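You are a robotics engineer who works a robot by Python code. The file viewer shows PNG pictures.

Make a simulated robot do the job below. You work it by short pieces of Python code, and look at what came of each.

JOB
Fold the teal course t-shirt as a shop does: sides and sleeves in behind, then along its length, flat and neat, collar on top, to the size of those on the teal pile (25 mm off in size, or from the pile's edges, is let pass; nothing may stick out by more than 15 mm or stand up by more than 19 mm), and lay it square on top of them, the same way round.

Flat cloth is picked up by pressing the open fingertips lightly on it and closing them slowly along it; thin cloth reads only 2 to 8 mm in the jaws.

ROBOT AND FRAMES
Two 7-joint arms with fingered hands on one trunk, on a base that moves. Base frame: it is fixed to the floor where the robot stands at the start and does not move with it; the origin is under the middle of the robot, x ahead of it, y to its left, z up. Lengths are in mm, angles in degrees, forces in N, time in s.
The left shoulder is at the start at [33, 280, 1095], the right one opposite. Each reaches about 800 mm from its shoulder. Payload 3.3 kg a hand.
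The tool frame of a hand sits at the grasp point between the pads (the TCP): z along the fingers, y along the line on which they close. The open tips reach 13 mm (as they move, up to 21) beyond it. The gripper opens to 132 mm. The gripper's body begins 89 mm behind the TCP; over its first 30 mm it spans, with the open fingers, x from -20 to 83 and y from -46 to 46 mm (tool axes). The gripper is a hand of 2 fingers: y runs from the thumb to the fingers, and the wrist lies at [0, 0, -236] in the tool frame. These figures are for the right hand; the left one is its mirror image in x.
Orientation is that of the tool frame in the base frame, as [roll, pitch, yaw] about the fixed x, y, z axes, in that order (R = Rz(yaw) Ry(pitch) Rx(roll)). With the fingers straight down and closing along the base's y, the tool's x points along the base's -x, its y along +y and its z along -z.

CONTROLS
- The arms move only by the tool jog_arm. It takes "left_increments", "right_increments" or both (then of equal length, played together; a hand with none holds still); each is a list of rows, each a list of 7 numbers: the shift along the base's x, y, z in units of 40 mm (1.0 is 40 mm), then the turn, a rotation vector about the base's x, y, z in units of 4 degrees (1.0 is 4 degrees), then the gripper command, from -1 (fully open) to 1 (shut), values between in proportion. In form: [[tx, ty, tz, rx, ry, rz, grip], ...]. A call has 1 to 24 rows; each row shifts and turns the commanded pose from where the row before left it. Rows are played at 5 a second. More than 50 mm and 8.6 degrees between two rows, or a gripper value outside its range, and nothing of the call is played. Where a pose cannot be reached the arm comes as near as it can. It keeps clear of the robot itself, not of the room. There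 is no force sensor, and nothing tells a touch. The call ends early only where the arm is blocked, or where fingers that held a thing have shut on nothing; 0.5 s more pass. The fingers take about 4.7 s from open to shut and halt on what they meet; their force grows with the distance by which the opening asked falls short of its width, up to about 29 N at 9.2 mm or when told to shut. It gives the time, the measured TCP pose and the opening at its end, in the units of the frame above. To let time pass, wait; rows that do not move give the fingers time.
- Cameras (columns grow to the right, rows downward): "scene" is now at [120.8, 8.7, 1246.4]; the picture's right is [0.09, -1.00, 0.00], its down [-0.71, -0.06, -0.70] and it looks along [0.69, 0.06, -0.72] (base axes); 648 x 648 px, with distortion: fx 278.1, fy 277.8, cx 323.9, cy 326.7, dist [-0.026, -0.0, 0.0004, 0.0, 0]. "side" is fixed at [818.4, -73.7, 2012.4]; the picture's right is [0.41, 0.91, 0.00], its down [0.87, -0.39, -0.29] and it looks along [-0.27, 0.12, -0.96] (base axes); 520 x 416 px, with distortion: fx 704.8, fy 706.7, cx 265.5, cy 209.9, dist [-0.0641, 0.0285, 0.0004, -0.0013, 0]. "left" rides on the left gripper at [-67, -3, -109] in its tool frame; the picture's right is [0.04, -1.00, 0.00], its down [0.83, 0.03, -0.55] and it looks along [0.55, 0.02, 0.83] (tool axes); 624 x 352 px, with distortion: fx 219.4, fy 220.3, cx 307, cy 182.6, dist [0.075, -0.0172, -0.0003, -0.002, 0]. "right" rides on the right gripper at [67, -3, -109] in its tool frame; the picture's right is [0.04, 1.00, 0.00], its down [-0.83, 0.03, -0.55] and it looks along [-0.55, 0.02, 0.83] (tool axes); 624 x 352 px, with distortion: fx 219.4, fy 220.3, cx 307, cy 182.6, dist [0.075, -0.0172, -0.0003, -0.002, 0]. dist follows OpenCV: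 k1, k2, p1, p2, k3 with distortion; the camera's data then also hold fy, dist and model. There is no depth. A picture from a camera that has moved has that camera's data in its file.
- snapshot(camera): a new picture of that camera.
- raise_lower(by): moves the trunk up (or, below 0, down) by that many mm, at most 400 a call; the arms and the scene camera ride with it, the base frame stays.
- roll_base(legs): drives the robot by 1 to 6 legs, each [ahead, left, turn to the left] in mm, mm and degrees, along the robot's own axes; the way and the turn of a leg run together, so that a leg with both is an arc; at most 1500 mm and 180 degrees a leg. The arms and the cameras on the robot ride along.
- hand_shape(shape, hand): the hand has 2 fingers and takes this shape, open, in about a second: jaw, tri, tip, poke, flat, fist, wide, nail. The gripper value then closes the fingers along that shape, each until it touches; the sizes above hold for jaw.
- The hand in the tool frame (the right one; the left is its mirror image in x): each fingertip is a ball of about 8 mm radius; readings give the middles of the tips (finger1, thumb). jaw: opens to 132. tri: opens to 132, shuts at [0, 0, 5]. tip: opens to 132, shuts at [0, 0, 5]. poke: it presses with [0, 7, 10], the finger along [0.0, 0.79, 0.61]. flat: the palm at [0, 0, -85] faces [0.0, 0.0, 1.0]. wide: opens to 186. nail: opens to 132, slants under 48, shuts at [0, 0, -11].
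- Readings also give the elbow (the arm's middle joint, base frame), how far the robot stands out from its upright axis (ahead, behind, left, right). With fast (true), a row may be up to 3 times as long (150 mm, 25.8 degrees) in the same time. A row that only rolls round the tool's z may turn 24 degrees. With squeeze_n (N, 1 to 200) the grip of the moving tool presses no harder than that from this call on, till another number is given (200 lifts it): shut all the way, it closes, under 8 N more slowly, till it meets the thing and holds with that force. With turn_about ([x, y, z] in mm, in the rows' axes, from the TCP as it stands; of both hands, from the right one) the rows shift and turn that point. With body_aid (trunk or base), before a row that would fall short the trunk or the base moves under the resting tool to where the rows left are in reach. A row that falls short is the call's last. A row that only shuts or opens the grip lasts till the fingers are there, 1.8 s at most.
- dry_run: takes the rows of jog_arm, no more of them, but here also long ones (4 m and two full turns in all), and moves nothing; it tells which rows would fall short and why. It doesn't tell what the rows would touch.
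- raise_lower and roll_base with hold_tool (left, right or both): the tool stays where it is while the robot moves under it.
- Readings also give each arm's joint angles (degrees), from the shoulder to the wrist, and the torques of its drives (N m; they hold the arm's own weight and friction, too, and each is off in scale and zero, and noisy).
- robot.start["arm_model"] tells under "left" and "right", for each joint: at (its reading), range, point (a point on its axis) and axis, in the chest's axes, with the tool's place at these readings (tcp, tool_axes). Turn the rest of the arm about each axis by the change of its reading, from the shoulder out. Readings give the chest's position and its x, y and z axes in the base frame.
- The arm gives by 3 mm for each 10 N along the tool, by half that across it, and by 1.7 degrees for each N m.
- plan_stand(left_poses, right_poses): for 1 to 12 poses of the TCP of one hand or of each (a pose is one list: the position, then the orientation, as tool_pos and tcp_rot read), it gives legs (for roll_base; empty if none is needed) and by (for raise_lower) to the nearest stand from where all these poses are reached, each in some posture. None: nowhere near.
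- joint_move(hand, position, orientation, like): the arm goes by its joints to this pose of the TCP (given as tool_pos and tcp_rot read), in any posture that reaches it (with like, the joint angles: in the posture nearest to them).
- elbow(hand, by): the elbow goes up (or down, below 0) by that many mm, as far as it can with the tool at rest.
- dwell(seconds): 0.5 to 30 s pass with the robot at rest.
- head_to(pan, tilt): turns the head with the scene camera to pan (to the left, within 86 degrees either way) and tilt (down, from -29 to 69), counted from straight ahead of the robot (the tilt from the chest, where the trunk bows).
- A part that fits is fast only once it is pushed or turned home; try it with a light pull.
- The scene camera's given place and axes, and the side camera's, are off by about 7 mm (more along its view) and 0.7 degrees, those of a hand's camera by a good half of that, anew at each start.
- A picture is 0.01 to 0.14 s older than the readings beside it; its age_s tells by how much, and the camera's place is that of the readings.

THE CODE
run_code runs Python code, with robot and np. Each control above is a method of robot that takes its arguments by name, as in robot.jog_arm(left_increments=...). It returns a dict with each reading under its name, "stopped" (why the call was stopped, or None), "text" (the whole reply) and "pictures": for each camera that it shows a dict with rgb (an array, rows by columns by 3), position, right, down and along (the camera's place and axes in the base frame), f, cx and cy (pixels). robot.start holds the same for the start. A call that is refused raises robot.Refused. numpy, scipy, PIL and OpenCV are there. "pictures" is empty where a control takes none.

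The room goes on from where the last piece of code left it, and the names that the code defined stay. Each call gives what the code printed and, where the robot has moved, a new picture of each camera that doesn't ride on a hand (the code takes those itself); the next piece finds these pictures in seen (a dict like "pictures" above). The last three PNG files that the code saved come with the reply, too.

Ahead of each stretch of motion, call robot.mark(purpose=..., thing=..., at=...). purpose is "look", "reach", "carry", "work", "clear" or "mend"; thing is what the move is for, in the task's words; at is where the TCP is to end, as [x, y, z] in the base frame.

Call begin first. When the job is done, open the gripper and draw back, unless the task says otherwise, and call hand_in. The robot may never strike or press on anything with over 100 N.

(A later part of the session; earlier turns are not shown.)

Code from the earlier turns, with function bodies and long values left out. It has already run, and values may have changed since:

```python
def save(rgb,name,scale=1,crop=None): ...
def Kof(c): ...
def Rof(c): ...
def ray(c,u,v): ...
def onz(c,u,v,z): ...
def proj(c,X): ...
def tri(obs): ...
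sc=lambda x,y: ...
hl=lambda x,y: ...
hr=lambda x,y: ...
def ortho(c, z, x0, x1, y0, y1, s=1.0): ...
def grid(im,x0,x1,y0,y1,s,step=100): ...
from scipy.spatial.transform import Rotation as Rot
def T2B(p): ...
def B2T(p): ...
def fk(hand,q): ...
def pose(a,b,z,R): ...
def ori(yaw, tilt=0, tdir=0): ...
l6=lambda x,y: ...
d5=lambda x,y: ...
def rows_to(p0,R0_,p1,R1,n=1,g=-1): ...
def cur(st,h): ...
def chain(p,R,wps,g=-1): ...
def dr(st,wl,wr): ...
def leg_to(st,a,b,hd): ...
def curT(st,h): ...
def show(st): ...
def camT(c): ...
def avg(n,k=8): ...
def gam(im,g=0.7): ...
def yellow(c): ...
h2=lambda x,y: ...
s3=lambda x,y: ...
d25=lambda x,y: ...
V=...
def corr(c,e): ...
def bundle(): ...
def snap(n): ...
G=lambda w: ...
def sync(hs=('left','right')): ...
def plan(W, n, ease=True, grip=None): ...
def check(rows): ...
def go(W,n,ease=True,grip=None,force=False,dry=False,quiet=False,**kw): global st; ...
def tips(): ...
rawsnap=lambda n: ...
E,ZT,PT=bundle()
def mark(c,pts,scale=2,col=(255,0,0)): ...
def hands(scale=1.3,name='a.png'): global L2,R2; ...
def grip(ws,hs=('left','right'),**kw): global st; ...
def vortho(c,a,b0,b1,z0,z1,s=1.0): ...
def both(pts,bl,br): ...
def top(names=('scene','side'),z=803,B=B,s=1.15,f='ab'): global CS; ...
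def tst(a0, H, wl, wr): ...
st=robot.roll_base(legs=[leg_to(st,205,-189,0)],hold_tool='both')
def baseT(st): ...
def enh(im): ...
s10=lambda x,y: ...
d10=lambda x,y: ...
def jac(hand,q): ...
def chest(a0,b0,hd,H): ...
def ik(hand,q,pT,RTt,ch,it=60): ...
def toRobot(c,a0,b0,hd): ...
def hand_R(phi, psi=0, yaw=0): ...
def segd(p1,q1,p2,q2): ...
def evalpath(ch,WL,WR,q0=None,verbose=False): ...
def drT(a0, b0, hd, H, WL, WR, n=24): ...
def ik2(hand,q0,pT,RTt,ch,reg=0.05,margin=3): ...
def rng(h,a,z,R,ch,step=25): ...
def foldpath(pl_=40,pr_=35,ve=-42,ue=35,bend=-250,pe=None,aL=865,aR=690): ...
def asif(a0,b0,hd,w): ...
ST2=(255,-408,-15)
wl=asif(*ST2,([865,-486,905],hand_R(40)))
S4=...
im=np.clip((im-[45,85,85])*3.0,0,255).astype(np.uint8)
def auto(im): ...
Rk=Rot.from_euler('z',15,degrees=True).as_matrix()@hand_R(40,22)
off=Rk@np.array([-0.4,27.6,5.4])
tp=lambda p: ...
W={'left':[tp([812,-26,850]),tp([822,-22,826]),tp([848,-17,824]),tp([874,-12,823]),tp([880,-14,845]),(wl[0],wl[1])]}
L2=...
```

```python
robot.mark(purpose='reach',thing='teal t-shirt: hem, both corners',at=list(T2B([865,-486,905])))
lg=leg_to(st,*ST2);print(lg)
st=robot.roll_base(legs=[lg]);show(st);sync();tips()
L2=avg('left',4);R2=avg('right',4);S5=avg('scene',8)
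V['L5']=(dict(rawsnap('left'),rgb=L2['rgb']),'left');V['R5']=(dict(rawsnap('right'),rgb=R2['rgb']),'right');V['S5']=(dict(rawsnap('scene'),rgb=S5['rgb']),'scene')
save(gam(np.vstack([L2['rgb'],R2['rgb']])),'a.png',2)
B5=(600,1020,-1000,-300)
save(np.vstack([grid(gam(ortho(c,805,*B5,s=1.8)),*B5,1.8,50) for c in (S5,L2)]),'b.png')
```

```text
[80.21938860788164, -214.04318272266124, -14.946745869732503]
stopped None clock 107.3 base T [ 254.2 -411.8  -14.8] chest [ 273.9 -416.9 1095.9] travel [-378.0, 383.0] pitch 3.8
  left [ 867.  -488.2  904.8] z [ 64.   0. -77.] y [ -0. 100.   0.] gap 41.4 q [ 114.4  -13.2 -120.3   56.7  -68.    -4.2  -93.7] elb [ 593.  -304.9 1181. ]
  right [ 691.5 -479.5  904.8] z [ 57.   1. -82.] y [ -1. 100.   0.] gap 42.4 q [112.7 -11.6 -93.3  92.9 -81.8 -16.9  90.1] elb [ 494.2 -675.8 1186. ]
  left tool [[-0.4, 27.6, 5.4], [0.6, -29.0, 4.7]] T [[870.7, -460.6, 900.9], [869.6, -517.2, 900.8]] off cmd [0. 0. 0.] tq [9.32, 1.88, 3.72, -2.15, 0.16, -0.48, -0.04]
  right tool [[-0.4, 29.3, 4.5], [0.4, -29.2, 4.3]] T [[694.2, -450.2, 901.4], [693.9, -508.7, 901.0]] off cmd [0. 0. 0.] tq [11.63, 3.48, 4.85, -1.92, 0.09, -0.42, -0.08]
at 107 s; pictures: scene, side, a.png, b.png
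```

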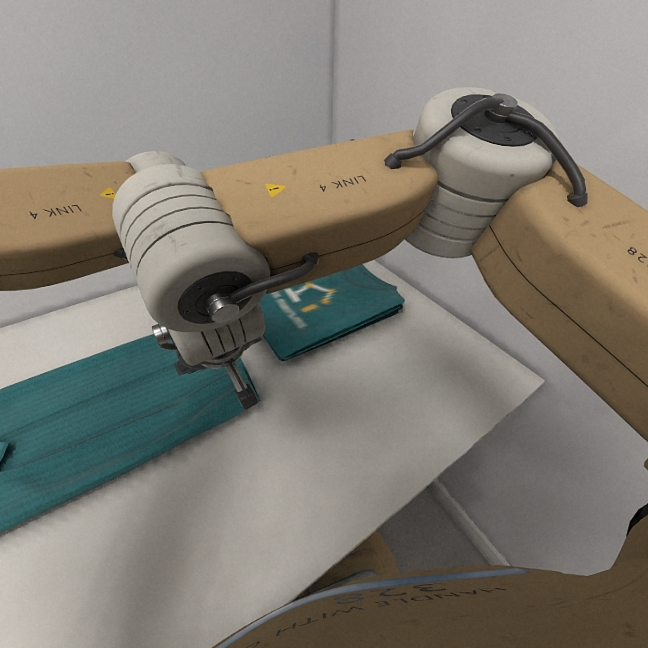

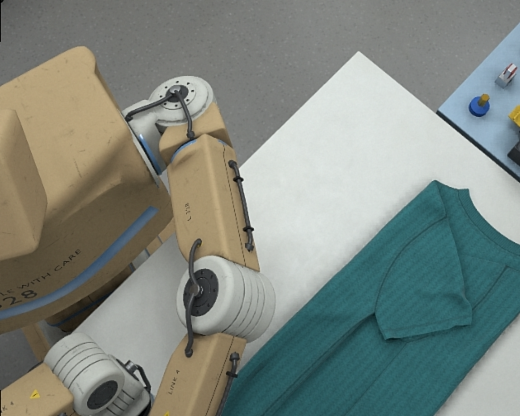

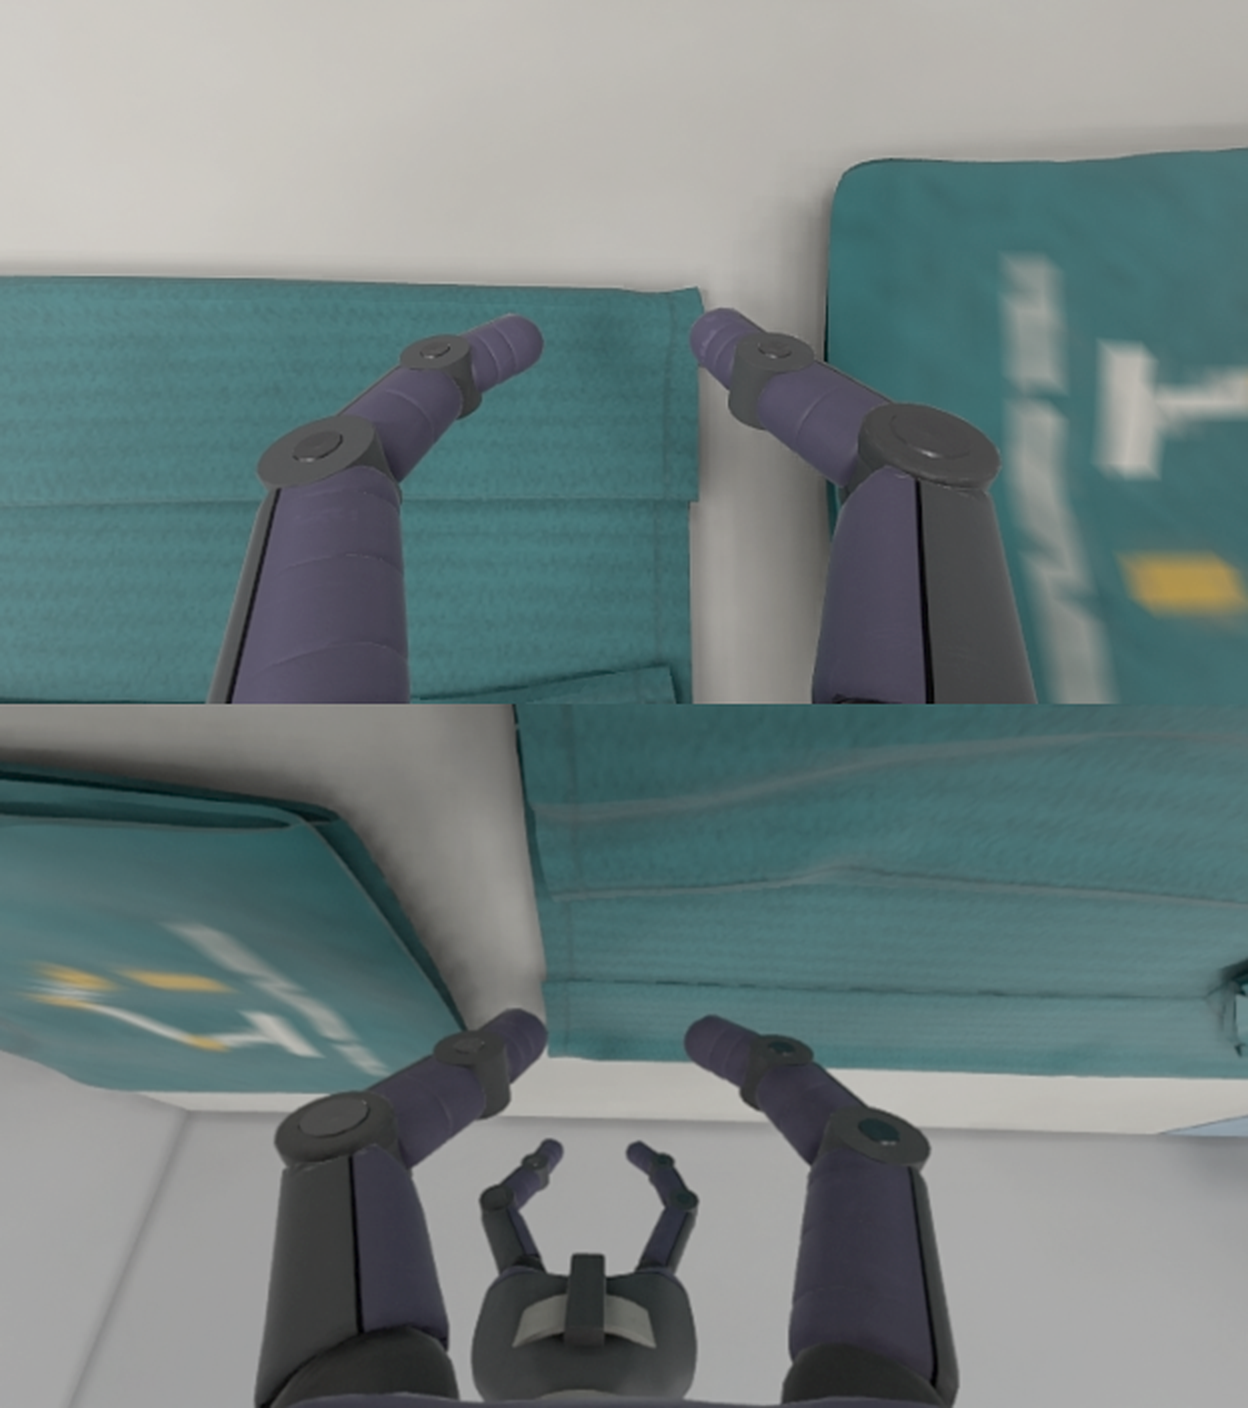

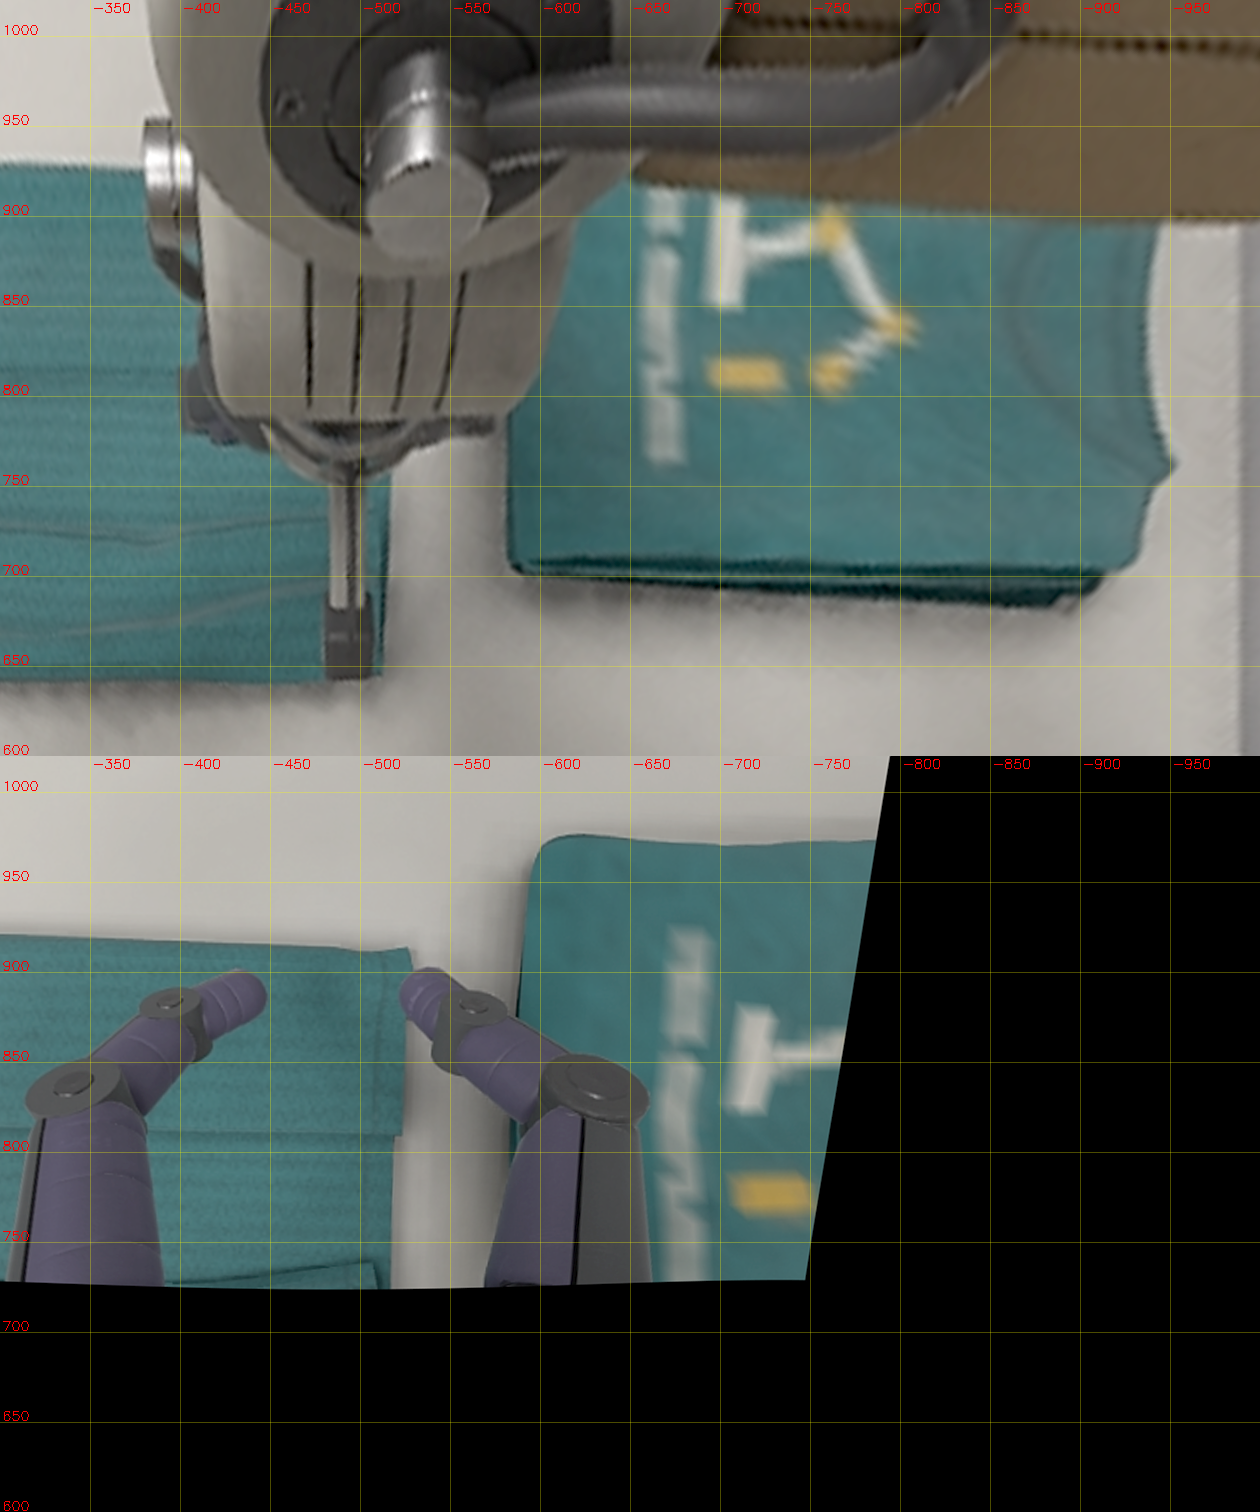

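```python
CV={k:corr(V[k][0],E[V[k][1]]) for k in V}
def o2px(c,a,b,z): return tuple(proj(c,[a,b,z])[0])
def oray(k,a,b,z): return (CV[k],*o2px(CV[k],a,b,z))
for k in ('S5','L5','R5','S4'):
    print(k,[(round(u,1),round(v,1),onz(CV[k],u,v,830)[:2]) for u,v,n in yellow(CV[k]) if 700<onz(CV[k],u,v,830)[0]<950 and -900<onz(CV[k],u,v,830)[1]<-600])
B6=(640,1020,-1000,-540)
ims=[grid(gam(ortho(CV[k],830,*B6,s=1.7)),*B6,1.7,50) for k in ('S1','S4','S5','L5')]
save(np.vstack([np.hstack(ims[:2]),np.hstack(ims[2:])]),'a.png')
print(tri([oray('S5',812,-713,805),oray('L5',777,-728,805),(CV['S1'],430.47,263.68)]))
```

```text
S5 [(np.float64(296.0), np.float64(282.0), array([ 889.7, -723.2])), (np.float64(308.7), np.float64(284.6), array([ 863. , -744.7])), (np.float64(288.1), np.float64(284.7), array([ 890.5, -701.1])), (np.float64(330.4), np.float64(290.5), array([ 813.3, -777. ])), (np.float64(325.1), np.float64(300.5), array([ 788.4, -745. ])), (np.float64(309.1), np.float64(307.6), array([ 787.4, -700.5]))]
L5 []
R5 [(np.float64(39.2), np.float64(137.4), array([ 790.8, -749.4])), (np.float64(87.7), np.float64(138.4), array([ 789. , -703.2])), (np.float64(33.5), np.float64(148.5), array([ 815.3, -779.3])), (np.float64(102.1), np.float64(169.0), array([ 866.2, -749.3]))]
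S4 [(np.float64(444.5), np.float64(262.2), array([ 861.5, -745.4])), (np.float64(465.2), np.float64(269.8), array([ 812.1, -777. ])), (np.float64(461.6), np.float64(276.7), array([ 787.8, -746.2])), (np.float64(447.5), np.float64(280.1), array([ 786.6, -700.7]))]
(array([ 785.6, -698.9,  831.2]), [0.6, 0.2, 0.6])
at 107 s; pictures: a.png
```

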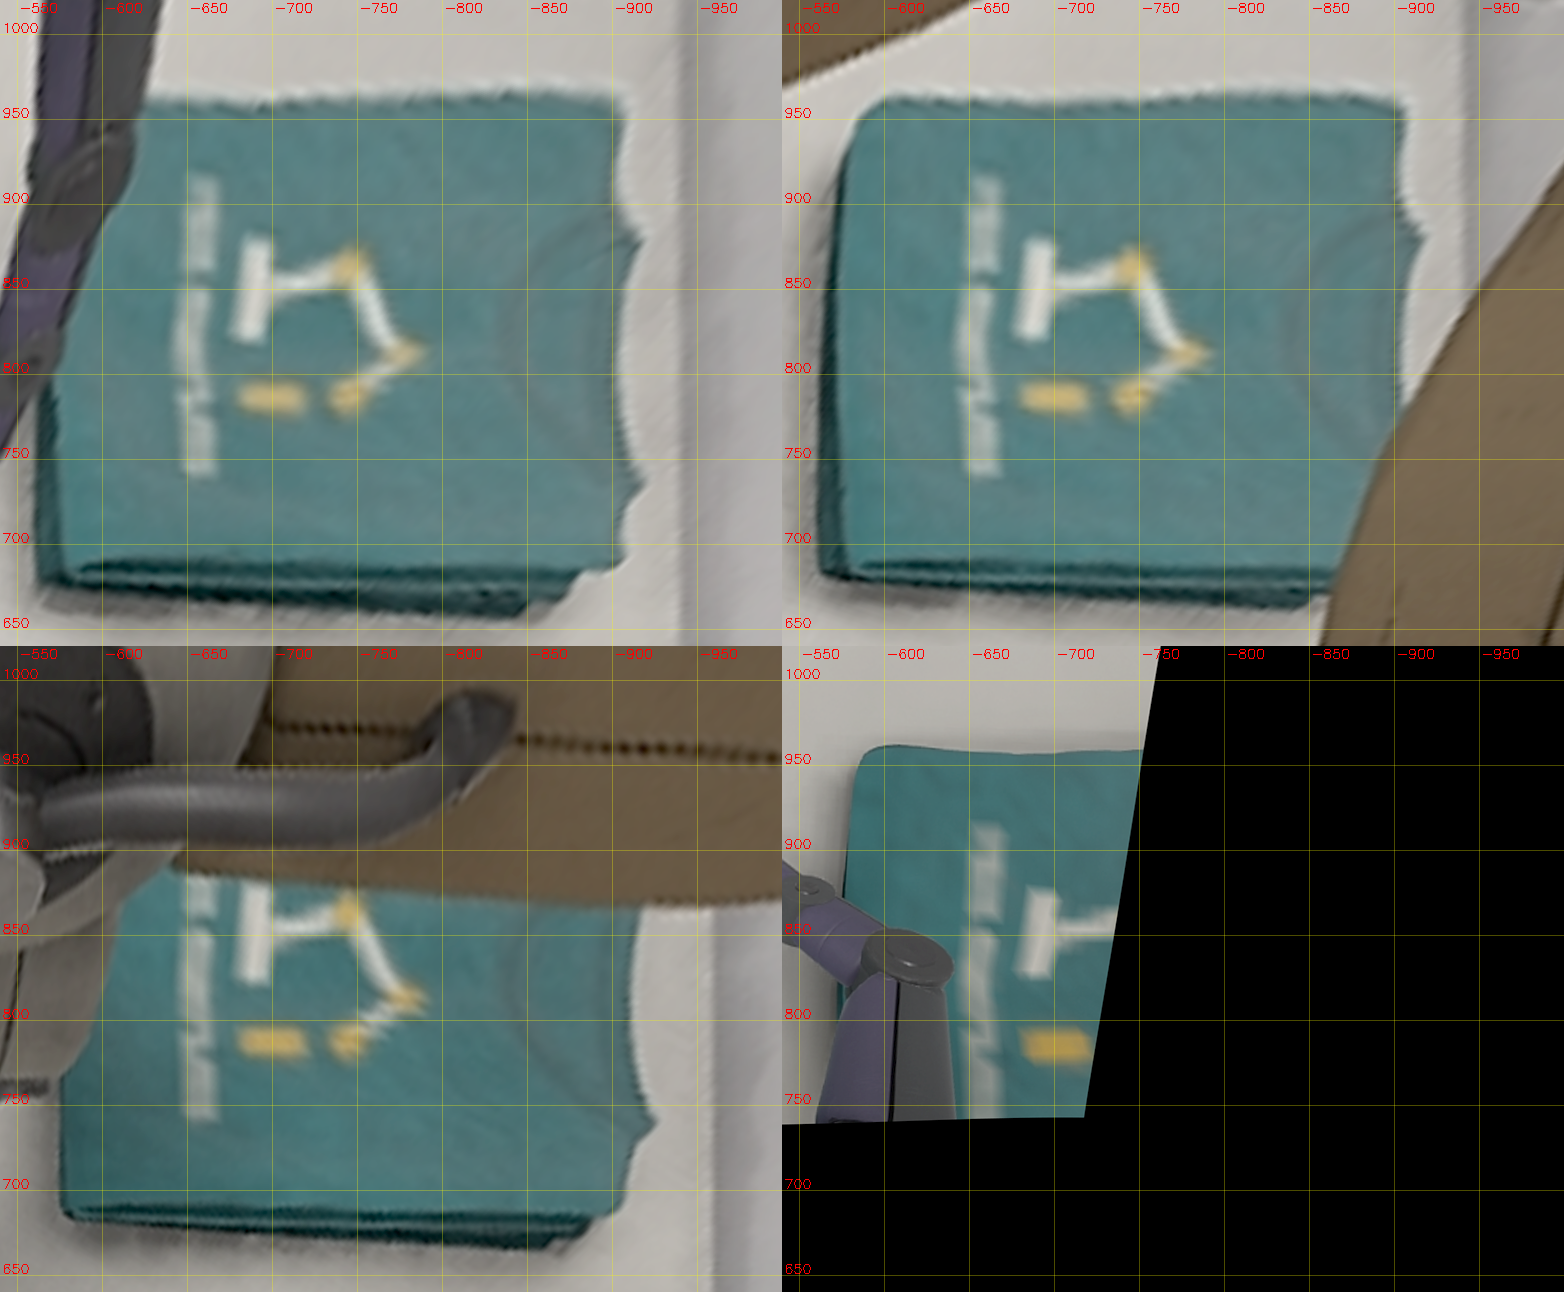

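```python
robot.mark(purpose='reach',thing='teal t-shirt: hem, both corners',at=list(T2B([862,-487,813])))
go({'left':[([862,-487,835],hand_R(40)),([862,-487,812.5],hand_R(40))],'right':[([686,-473,835],hand_R(35)),([686,-473,813],hand_R(35))]},11);tips()
hands(1.5,'a.png')
```

```text
{'left': (np.float64(9.9), np.float64(0.0)), 'right': (np.float64(10.0), np.float64(0.1))} every row is in reach
stopped None clock 109.9 base T [ 252.8 -410.4  -14.8] chest [ 272.6 -415.6 1092.1] travel [-378.0, 383.0] pitch 3.8
  left [ 862.2 -485.6  816. ] z [ 65.  -0. -76.] y [ -0. 100.  -1.] gap 42.2 q [ 101.8  -12.3 -118.6   55.5  -65.1  -17.   -94.6] elb [ 607.7 -303.6 1118. ]
  right [ 686.4 -471.9  816.9] z [ 58.  -0. -82.] y [  0. 100.  -0.] gap 42.9 q [ 106.4  -16.  -106.7   92.2  -71.7  -23.9   94.2] elb [ 503.7 -656.  1144. ]
  left tool [[-0.4, 27.6, 5.4], [0.6, -29.0, 4.7]] T [[865.9, -458.0, 812.0], [864.9, -514.6, 812.2]] off cmd [0.2 1.4 3.5] tq [6.29, 0.32, 3.57, 0.11, -0.02, 0.86, -0.09]
  right tool [[-0.4, 29.3, 4.5], [0.4, -29.2, 4.3]] T [[689.4, -442.6, 813.5], [688.5, -501.1, 813.2]] off cmd [0.4 1.1 3.9] tq [8.43, 2.21, 2.42, -0.97, 0.12, 0.8, -0.04]
at 110 s; pictures: scene, side, a.png
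```

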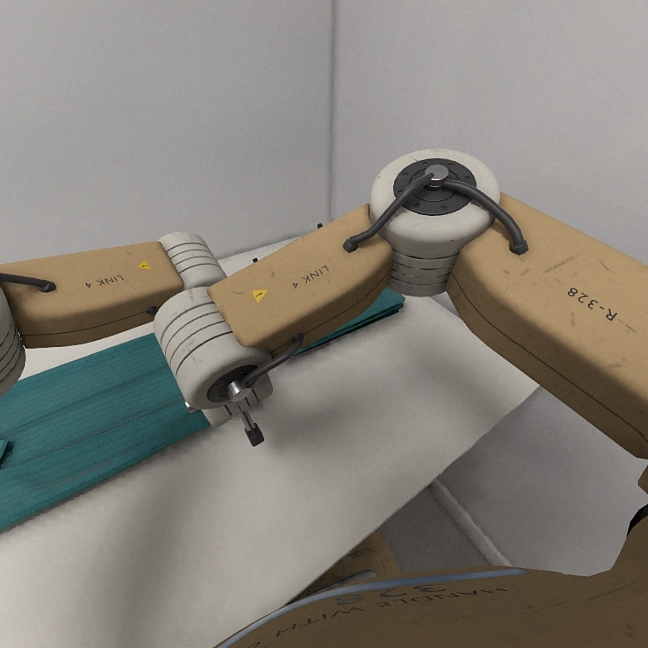

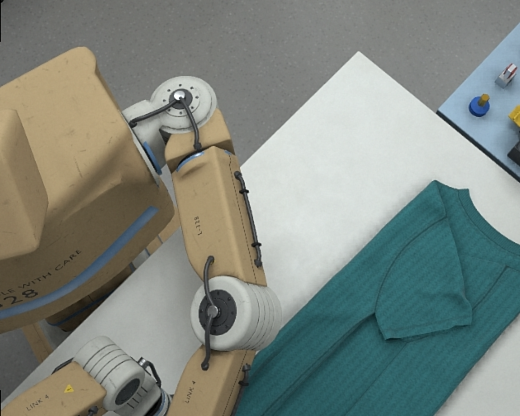

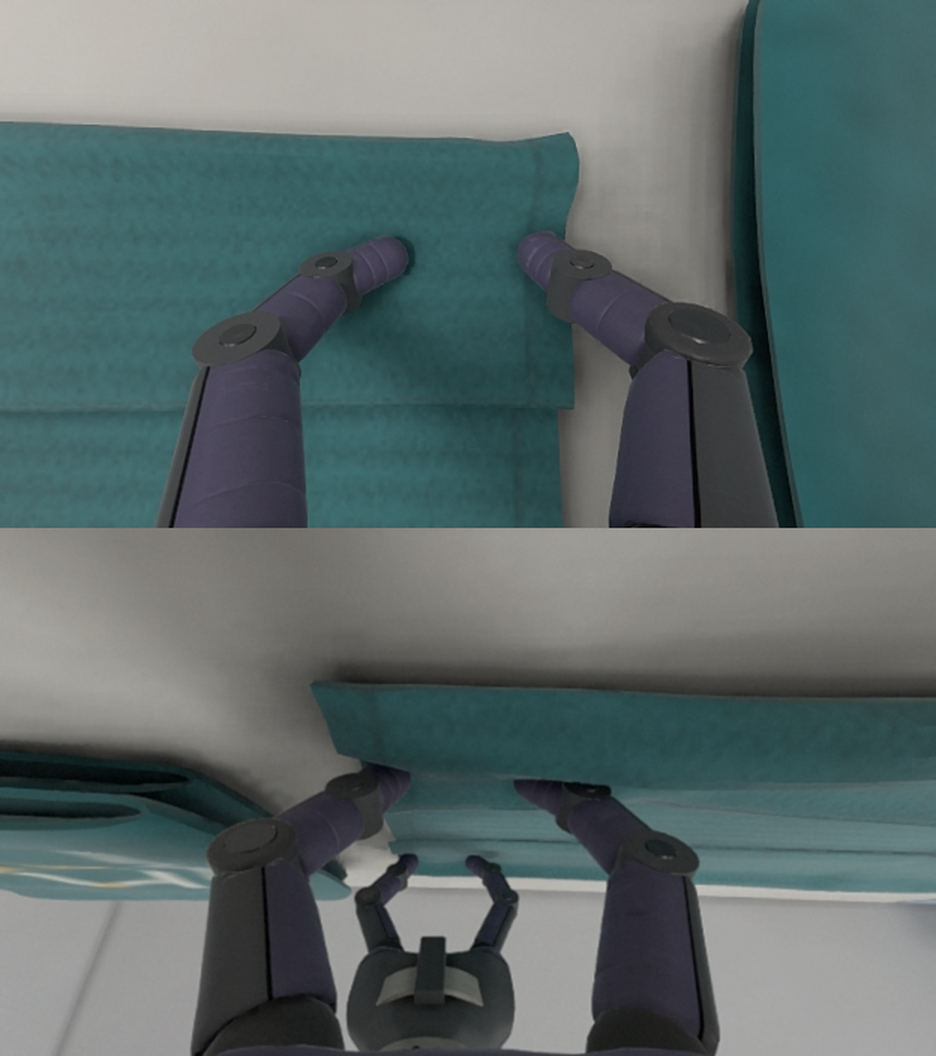

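```python
grip([0,0],squeeze_n=12)
hands(2,'a.png')
```

```text
stopped None clock 112.4 base T [ 252.9 -410.7  -14.8] chest [ 272.7 -415.9 1092.2] travel [-378.0, 383.0] pitch 3.8
  left [ 862.3 -485.7  816. ] z [ 65.  -0. -76.] y [ -0. 100.  -0.] gap 7.0 q [ 101.8  -12.4 -118.6   55.4  -65.1  -16.9  -94.6] elb [ 607.7 -303.6 1118. ]
  right [ 686.5 -472.5  816.2] z [ 58.  -0. -82.] y [  0. 100.  -0.] gap 13.5 q [ 106.4  -16.  -106.8   92.1  -71.7  -23.9   94.1] elb [ 503.3 -656.9 1144. ]
  left tool [[-0.1, 13.0, 5.0], [-0.5, -7.8, 4.3]] T [[865.6, -472.7, 812.2], [865.4, -493.5, 813.1]] off cmd [0.3 1.3 3.5] tq [6.21, -0.29, 3.61, 0.37, -0.17, 0.67, -0.02]
  right tool [[0.3, 10.9, 2.8], [0.1, -10.0, 3.0]] T [[688.0, -461.6, 813.7], [688.2, -482.5, 813.7]] off cmd [0.5 0.5 3.2] tq [9.08, 1.9, 3.34, -0.68, 0.35, 0.45, -0.02]
at 112 s; pictures: scene, side, a.png
```

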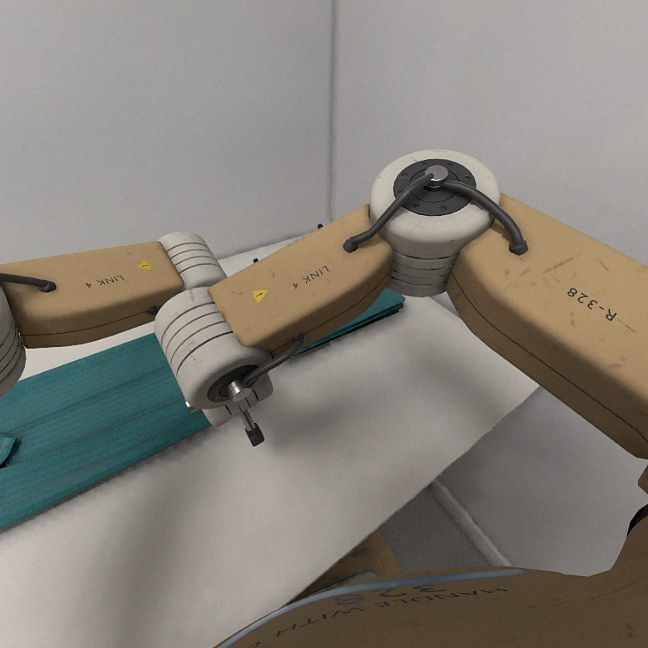

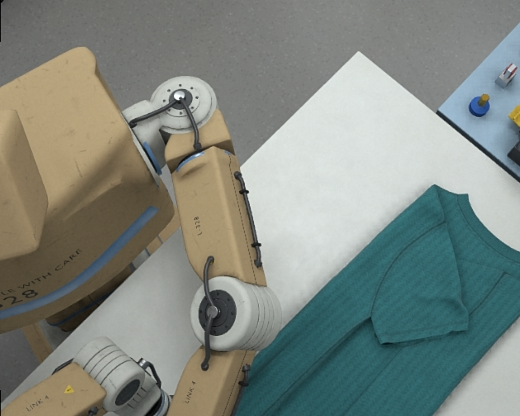

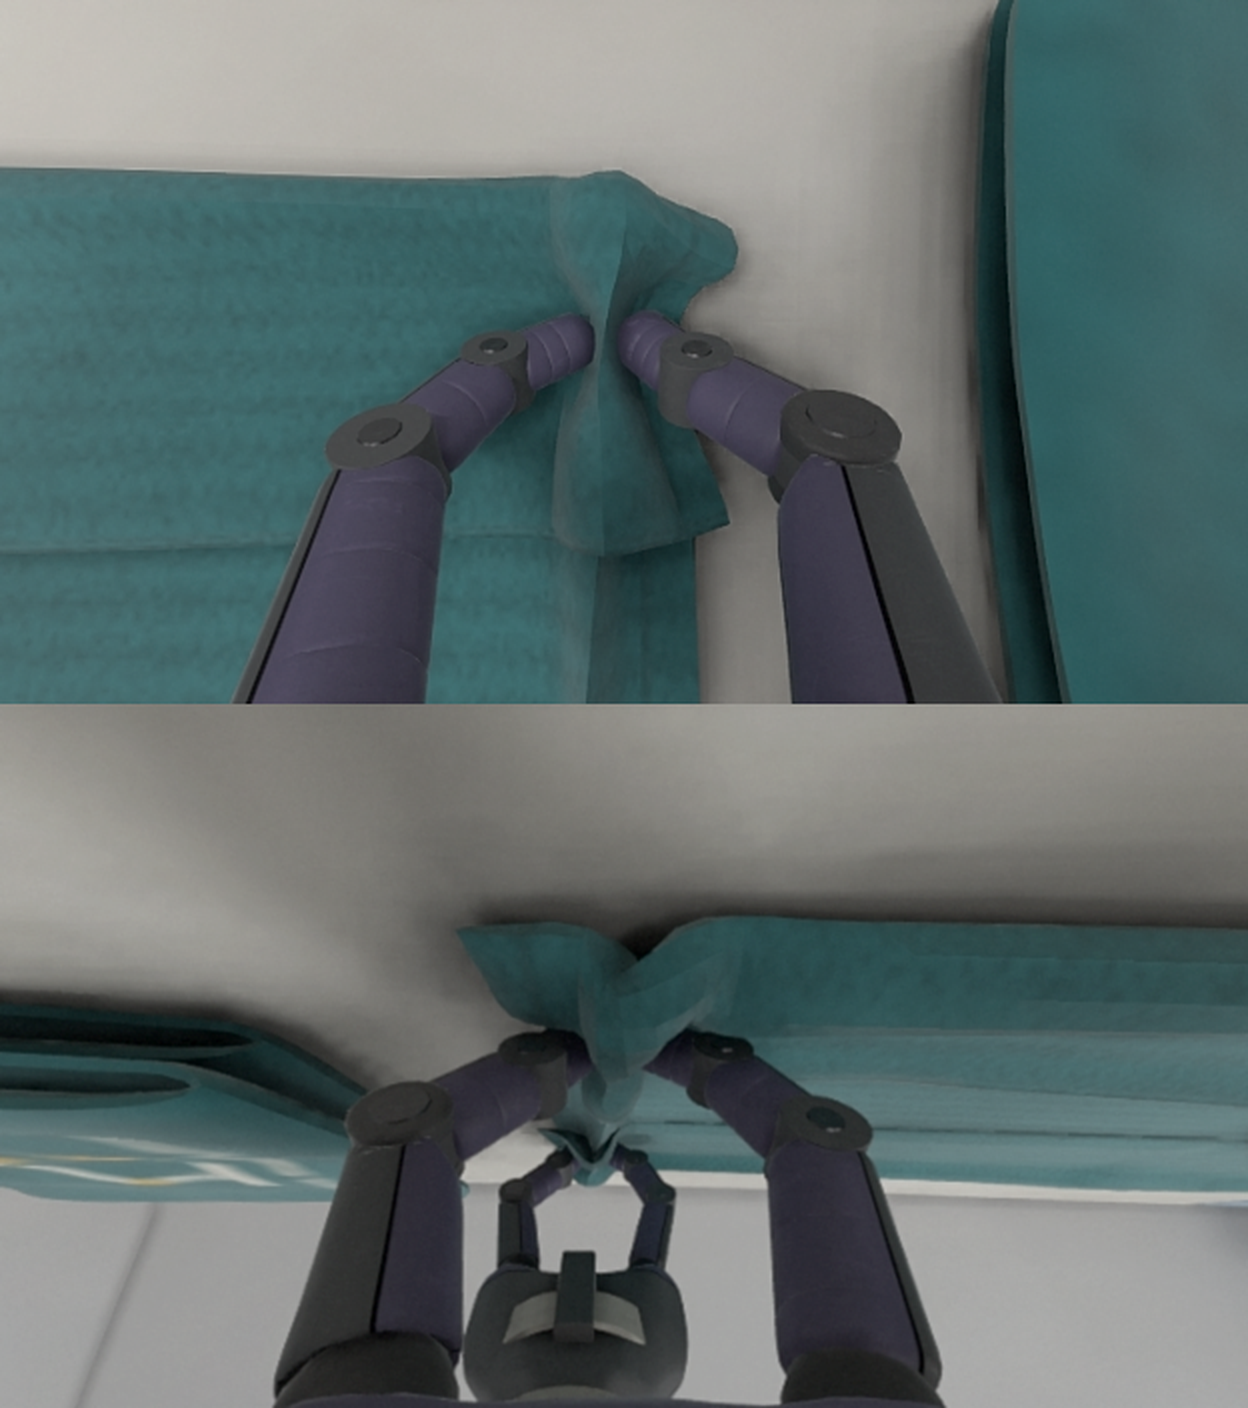

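```python
robot.mark(purpose='work',thing='teal t-shirt: fold along its length, hem up to the shoulders',at=list(T2B([862,-250,860])))
def two(pts,aL=863,aR=685,dl=-5,dr_=5,pl_=40,pr_=35):
    return {'left':[([aL,b+dl,z],hand_R(pl_,u)) for b,z,u,v in pts],'right':[([aR,b+dr_,z],hand_R(pr_,v)) for b,z,u,v in pts]}
W=two([(-484,860,5,0),(-520,945,25,0),(-620,1072,58,8)])
if go(W,18,dry=True):
    go(W,18);tips()
    B2=(560,1000,-700,220)
    S2=avg('scene',3);D2=avg('side',3)
    save(np.vstack([grid(gam(ortho(c,804,*B2,s=1.5)),*B2,1.5,50) for c in (S2,D2)]),'b.png');hands(1.5)
```

```text
{'left': (np.float64(21.7), np.float64(4.3)), 'right': (np.float64(21.7), np.float64(1.0))} every row is in reach
{'left': (np.float64(21.7), np.float64(4.3)), 'right': (np.float64(21.7), np.float64(1.0))} every row is in reach
stopped None clock 116.4 base T [ 253.9 -411.   -14.8] chest [ 273.5 -416.2 1095.8] travel [-378.0, 383.0] pitch 3.8
  left [ 862.8 -623.9 1072.3] z [ 65. -65. -40.] y [  0.  53. -85.] gap 6.8 q [111.9   4.6 -93.   71.3 -40.5 -22.5 -79.6] elb [ 627.4 -223.9 1186. ]
  right [ 685.1 -614.  1071.8] z [ 57. -11. -81.] y [ -0.  99. -14.] gap 13.3 q [ 149.1    6.8 -108.5   99.9  -68.6   16.5   76.6] elb [ 382.3 -742.4 1332. ]
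  left tool [[0.1, 12.1, 4.2], [-0.5, -7.8, 4.3]] T [[865.5, -620.3, 1060.3], [865.9, -630.6, 1077.4]] off cmd [-0.2  1.1  0.3] tq [9.98, 1.75, 6.86, -0.19, 1.87, -0.49, -0.07]
  right tool [[-0.3, 9.5, 3.1], [0.1, -10.0, 3.0]] T [[687.1, -604.9, 1068.1], [686.7, -624.2, 1070.7]] off cmd [ 0.1  1.  -0.2] tq [10.48, 3.82, 2.63, -4.5, 0.06, -0.43, -0.09]
at 117 s; pictures: scene, side, b.png, a.png
```

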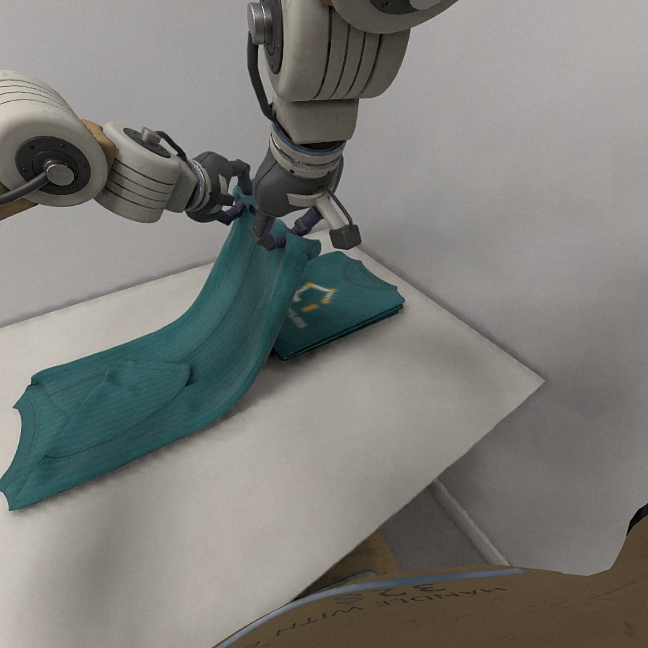

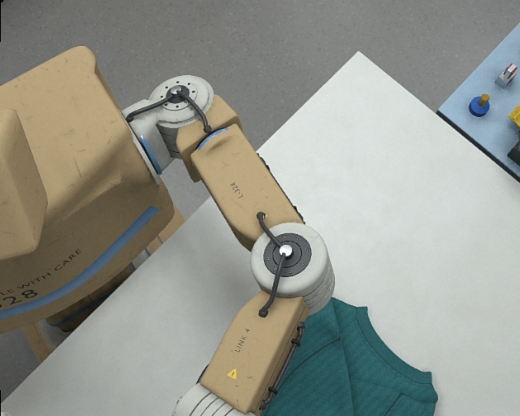

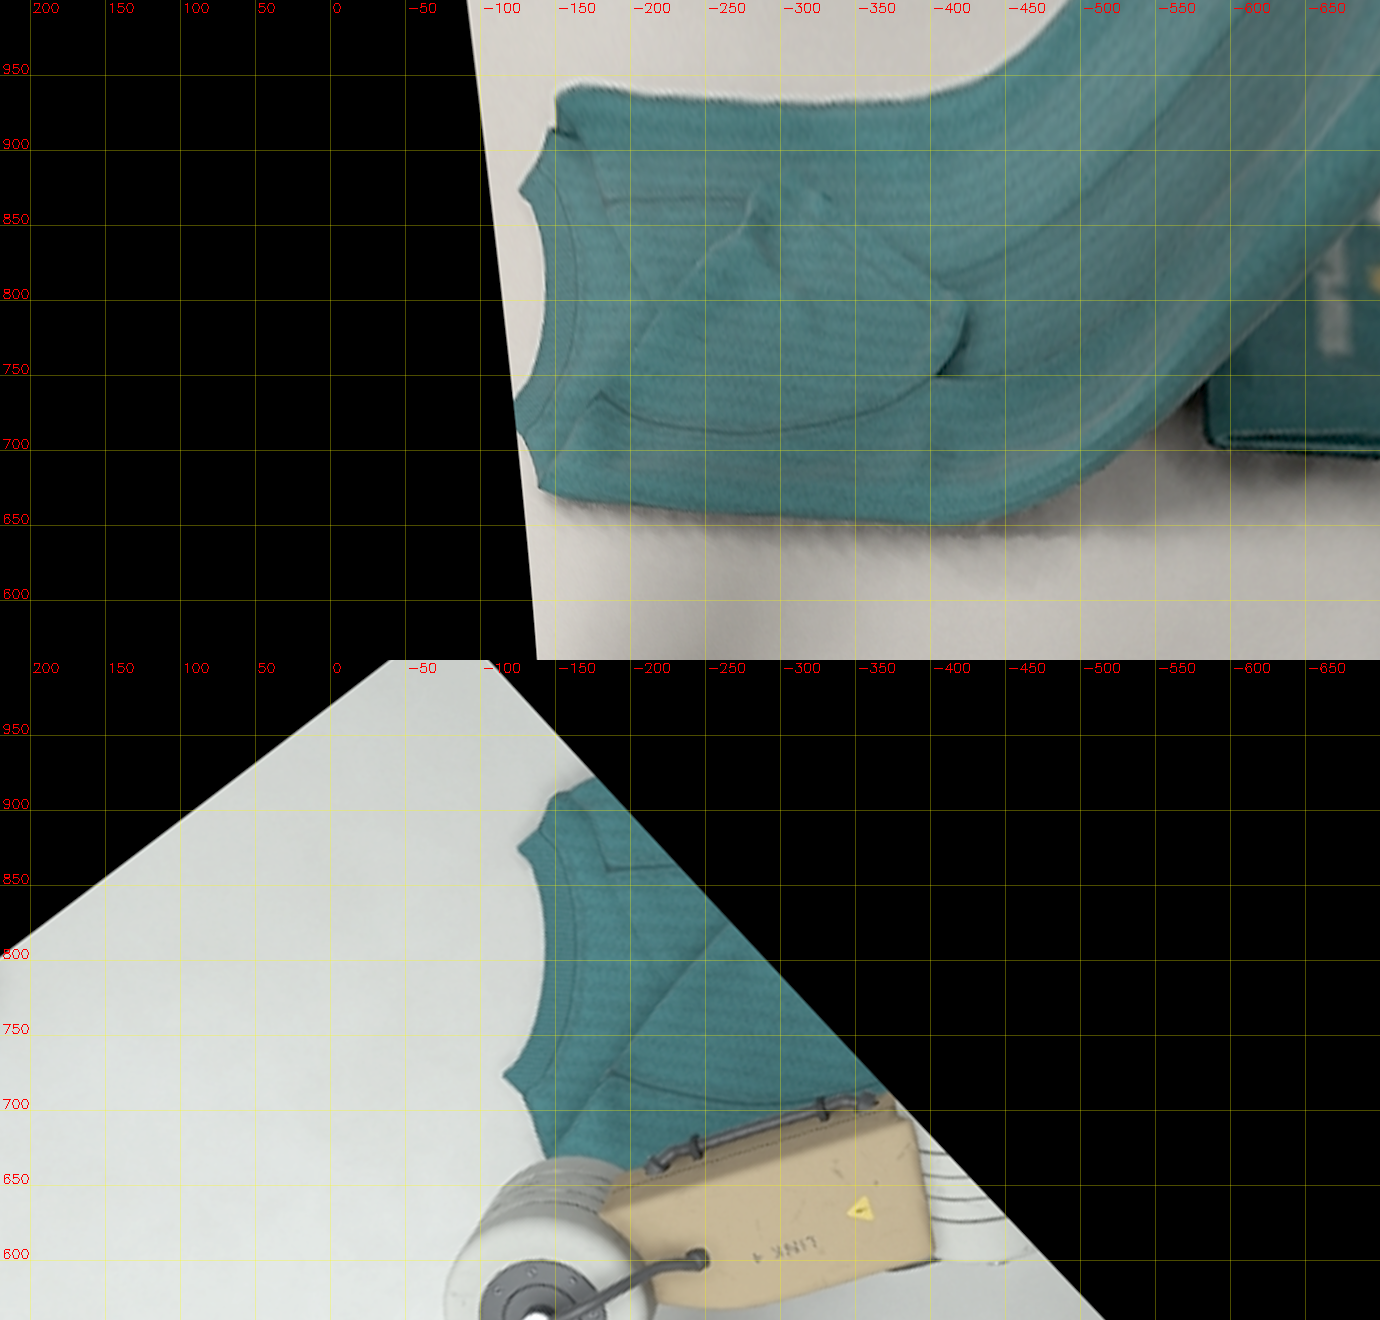

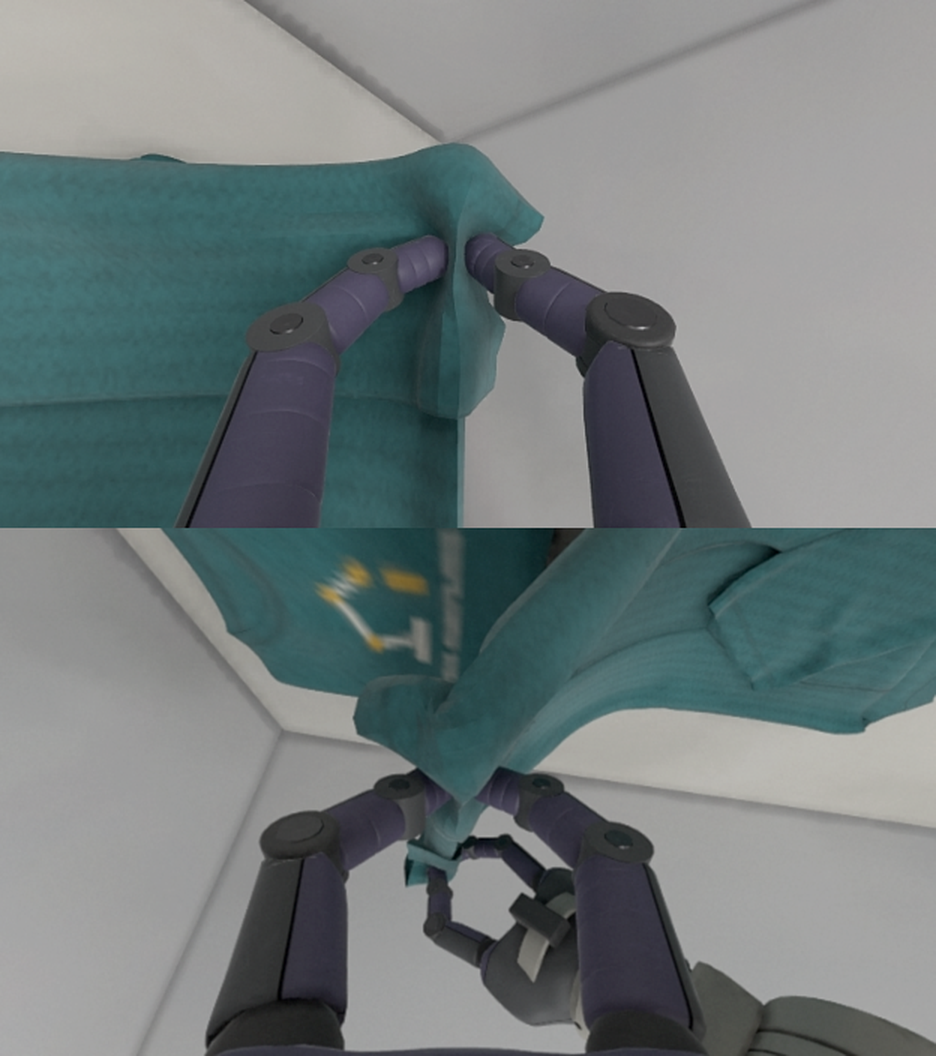

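```python
def over(drag,ve=-58):
    f=-473-drag; e=f+259
    pts=[(f,1072,55,-12),(f+70,1030,50,-25),(f+165,940,45,ve+12),(e,858,38,ve)]
    aL=[866,872,880,885];aR=[688,694,702,707]
    W={'left':[([x,b-5,z],hand_R(40,u)) for x,(b,z,u,v) in zip(aL,pts)],'right':[([x,b+5,z],hand_R(35,v)) for x,(b,z,u,v) in zip(aR,pts)]}
    if drag:
        D_=two([(-620-drag,1072,63,10)]); W={h:D_[h]+W[h] for h in W}
    return W
for d in (0,20,40):
    for ve in (-50,-60): print(d,ve,end=' ');go(over(d,ve),24,dry=True)
```

```text
0 -50 {'left': (np.float64(25.4), np.float64(1.4)), 'right': (np.float64(25.4), np.float64(3.8))} right hand would fall short: row 17, 19, 20, 21, 22, 23, 24 (row 17: the arm would meet the robot's body; short by 10.0 mm and 1.0 degrees; no clear posture reaches the last pose from here; it does with the base 0.0 mm ahead and 100.0 to the left; with body_aid the robot looks for a place from which the rows are in reach)
0 -60 {'left': (np.float64(25.4), np.float64(1.4)), 'right': (np.float64(25.4), np.float64(4.2))} right hand would fall short: row 20, 22, 23, 24 (row 20: the arm would meet the robot's body; short by 12.0 mm and 1.0 degrees; no clear posture reaches the last pose from here; it does with the base 71.0 mm ahead and 71.0 to the left; with body_aid the robot looks for a place from which the rows are in reach)
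20 -50 {'left': (np.float64(33.1), np.float64(2.2)), 'right': (np.float64(33.1), np.float64(4.0))} right hand would fall short: row 19, 21, 22, 23, 24 (row 19: the arm would meet the robot's body; short by 13.0 mm and 1.0 degrees; no clear posture reaches the last pose from here; it does with the base 71.0 mm ahead and 71.0 to the left; it does with the tool turned by [7.0, 5.0, 12.0] degrees about the base axes; with body_ai
20 -60 {'left': (np.float64(33.1), np.float64(2.2)), 'right': (np.float64(33.1), np.float64(4.4))} right hand would fall short: row 23 (row 23: the arm would meet the robot's body; short by 11.0 mm and 1.0 degrees; no clear posture reaches the last pose from here; it does with the base 71.0 mm ahead and 71.0 to the left; it does with the tool turned by [8.0, 3.0, 12.0] degrees about the base axes; with body_aid the robot look
40 -50 {'left': (np.float64(33.5), np.float64(2.1)), 'right': (np.float64(33.5), np.float64(4.1))} right hand would fall short: row 22 (row 22: the arm would meet the robot's body; short by 17.0 mm and 2.0 degrees; no clear posture reaches the last pose from here; it does with the base 71.0 mm ahead and 71.0 to the left; it does with the tool turned by [7.0, 5.0, 12.0] degrees about the base axes; with body_aid the robot look
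40 -60 {'left': (np.float64(33.5), np.float64(2.1)), 'right': (np.float64(33.5), np.float64(4.5))} every row is in reach
at 117 s; pictures: scene, side
```

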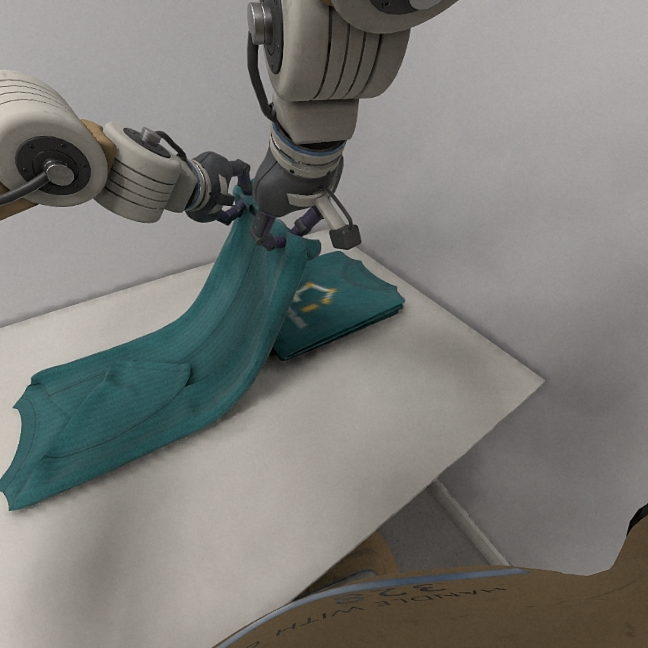

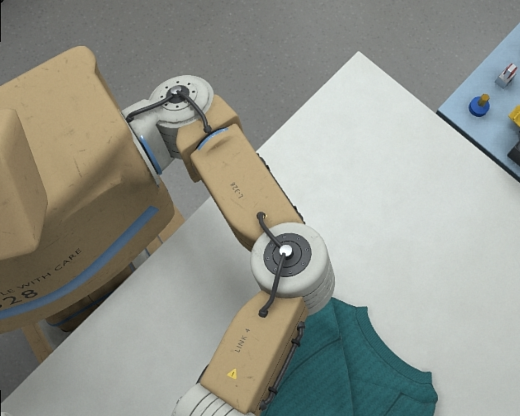

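```python
a0,b0,h0=baseT(st)
st=robot.roll_base(legs=[leg_to(st,a0+4,b0+185,h0)]);show(st);sync()
def down(ve,e=-216):
    pts=[(-395,1040,55,(8+ve)/2),(-300,945,52,ve),(e-28,880,50,ve),(e,850,50,ve)]
    aL=[872,880,884,885];aR=[694,702,706,707]
    return {'left':[([x,b-5,z],hand_R(40,u)) for x,(b,z,u,v) in zip(aL,pts)],'right':[([x,b+5,z],hand_R(35,v)) for x,(b,z,u,v) in zip(aR,pts)]}
for ve in (0,-10,-20,-30): print(ve,end=' ');go(down(ve),18,dry=True)
hands(1.5)
```

```text
stopped None clock 119.6 base T [ 256.6 -225.1  -14.7] chest [ 276.2 -230.2 1095.8] travel [-378.0, 383.0] pitch 3.8
  left [ 866.2 -437.5 1071.8] z [ 65. -65. -40.] y [ -0.  53. -85.] gap 6.8 q [111.8   4.6 -93.   71.1 -40.4 -22.3 -79.6] elb [ 630.1  -38.3 1185. ]
  right [ 688.4 -427.8 1072.2] z [ 57. -11. -81.] y [ -0.  99. -14.] gap 8.6 q [ 149.1    6.8 -108.5   99.8  -68.6   16.5   76.5] elb [ 385.1 -556.7 1332. ]
0 {'left': (np.float64(21.6), np.float64(1.2)), 'right': (np.float64(21.6), np.float64(1.5))} right hand would fall short: row 11, 13, 14, 15, 16, 17, 18 (row 11: the arm would meet the robot's body; short by 19.0 mm and 0.0 degrees; no clear posture reaches the last pose from here; it does with the base 0.0 mm ahead and 100.0 to the left; it does with the tool turned by [8.0, 26.0, 12.0] degrees about the base axes; wit
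-10 {'left': (np.float64(21.6), np.float64(1.2)), 'right': (np.float64(21.6), np.float64(3.4))} right hand would fall short: row 15, 18 (row 15: the arm would meet the robot's body; short by 17.0 mm and 0.0 degrees; the last pose is in reach with the trunk moved by -200.0 mm; with body_aid the robot looks for a place from which the rows are in reach)
-20 {'left': (np.float64(24.3), np.float64(0.9)), 'right': (np.float64(24.3), np.float64(4.2))} every row is in reach
-30 {'left': (np.float64(27.2), np.float64(0.8)), 'right': (np.float64(27.2), np.float64(4.9))} every row is in reach
at 120 s; pictures: scene, side, a.png
```

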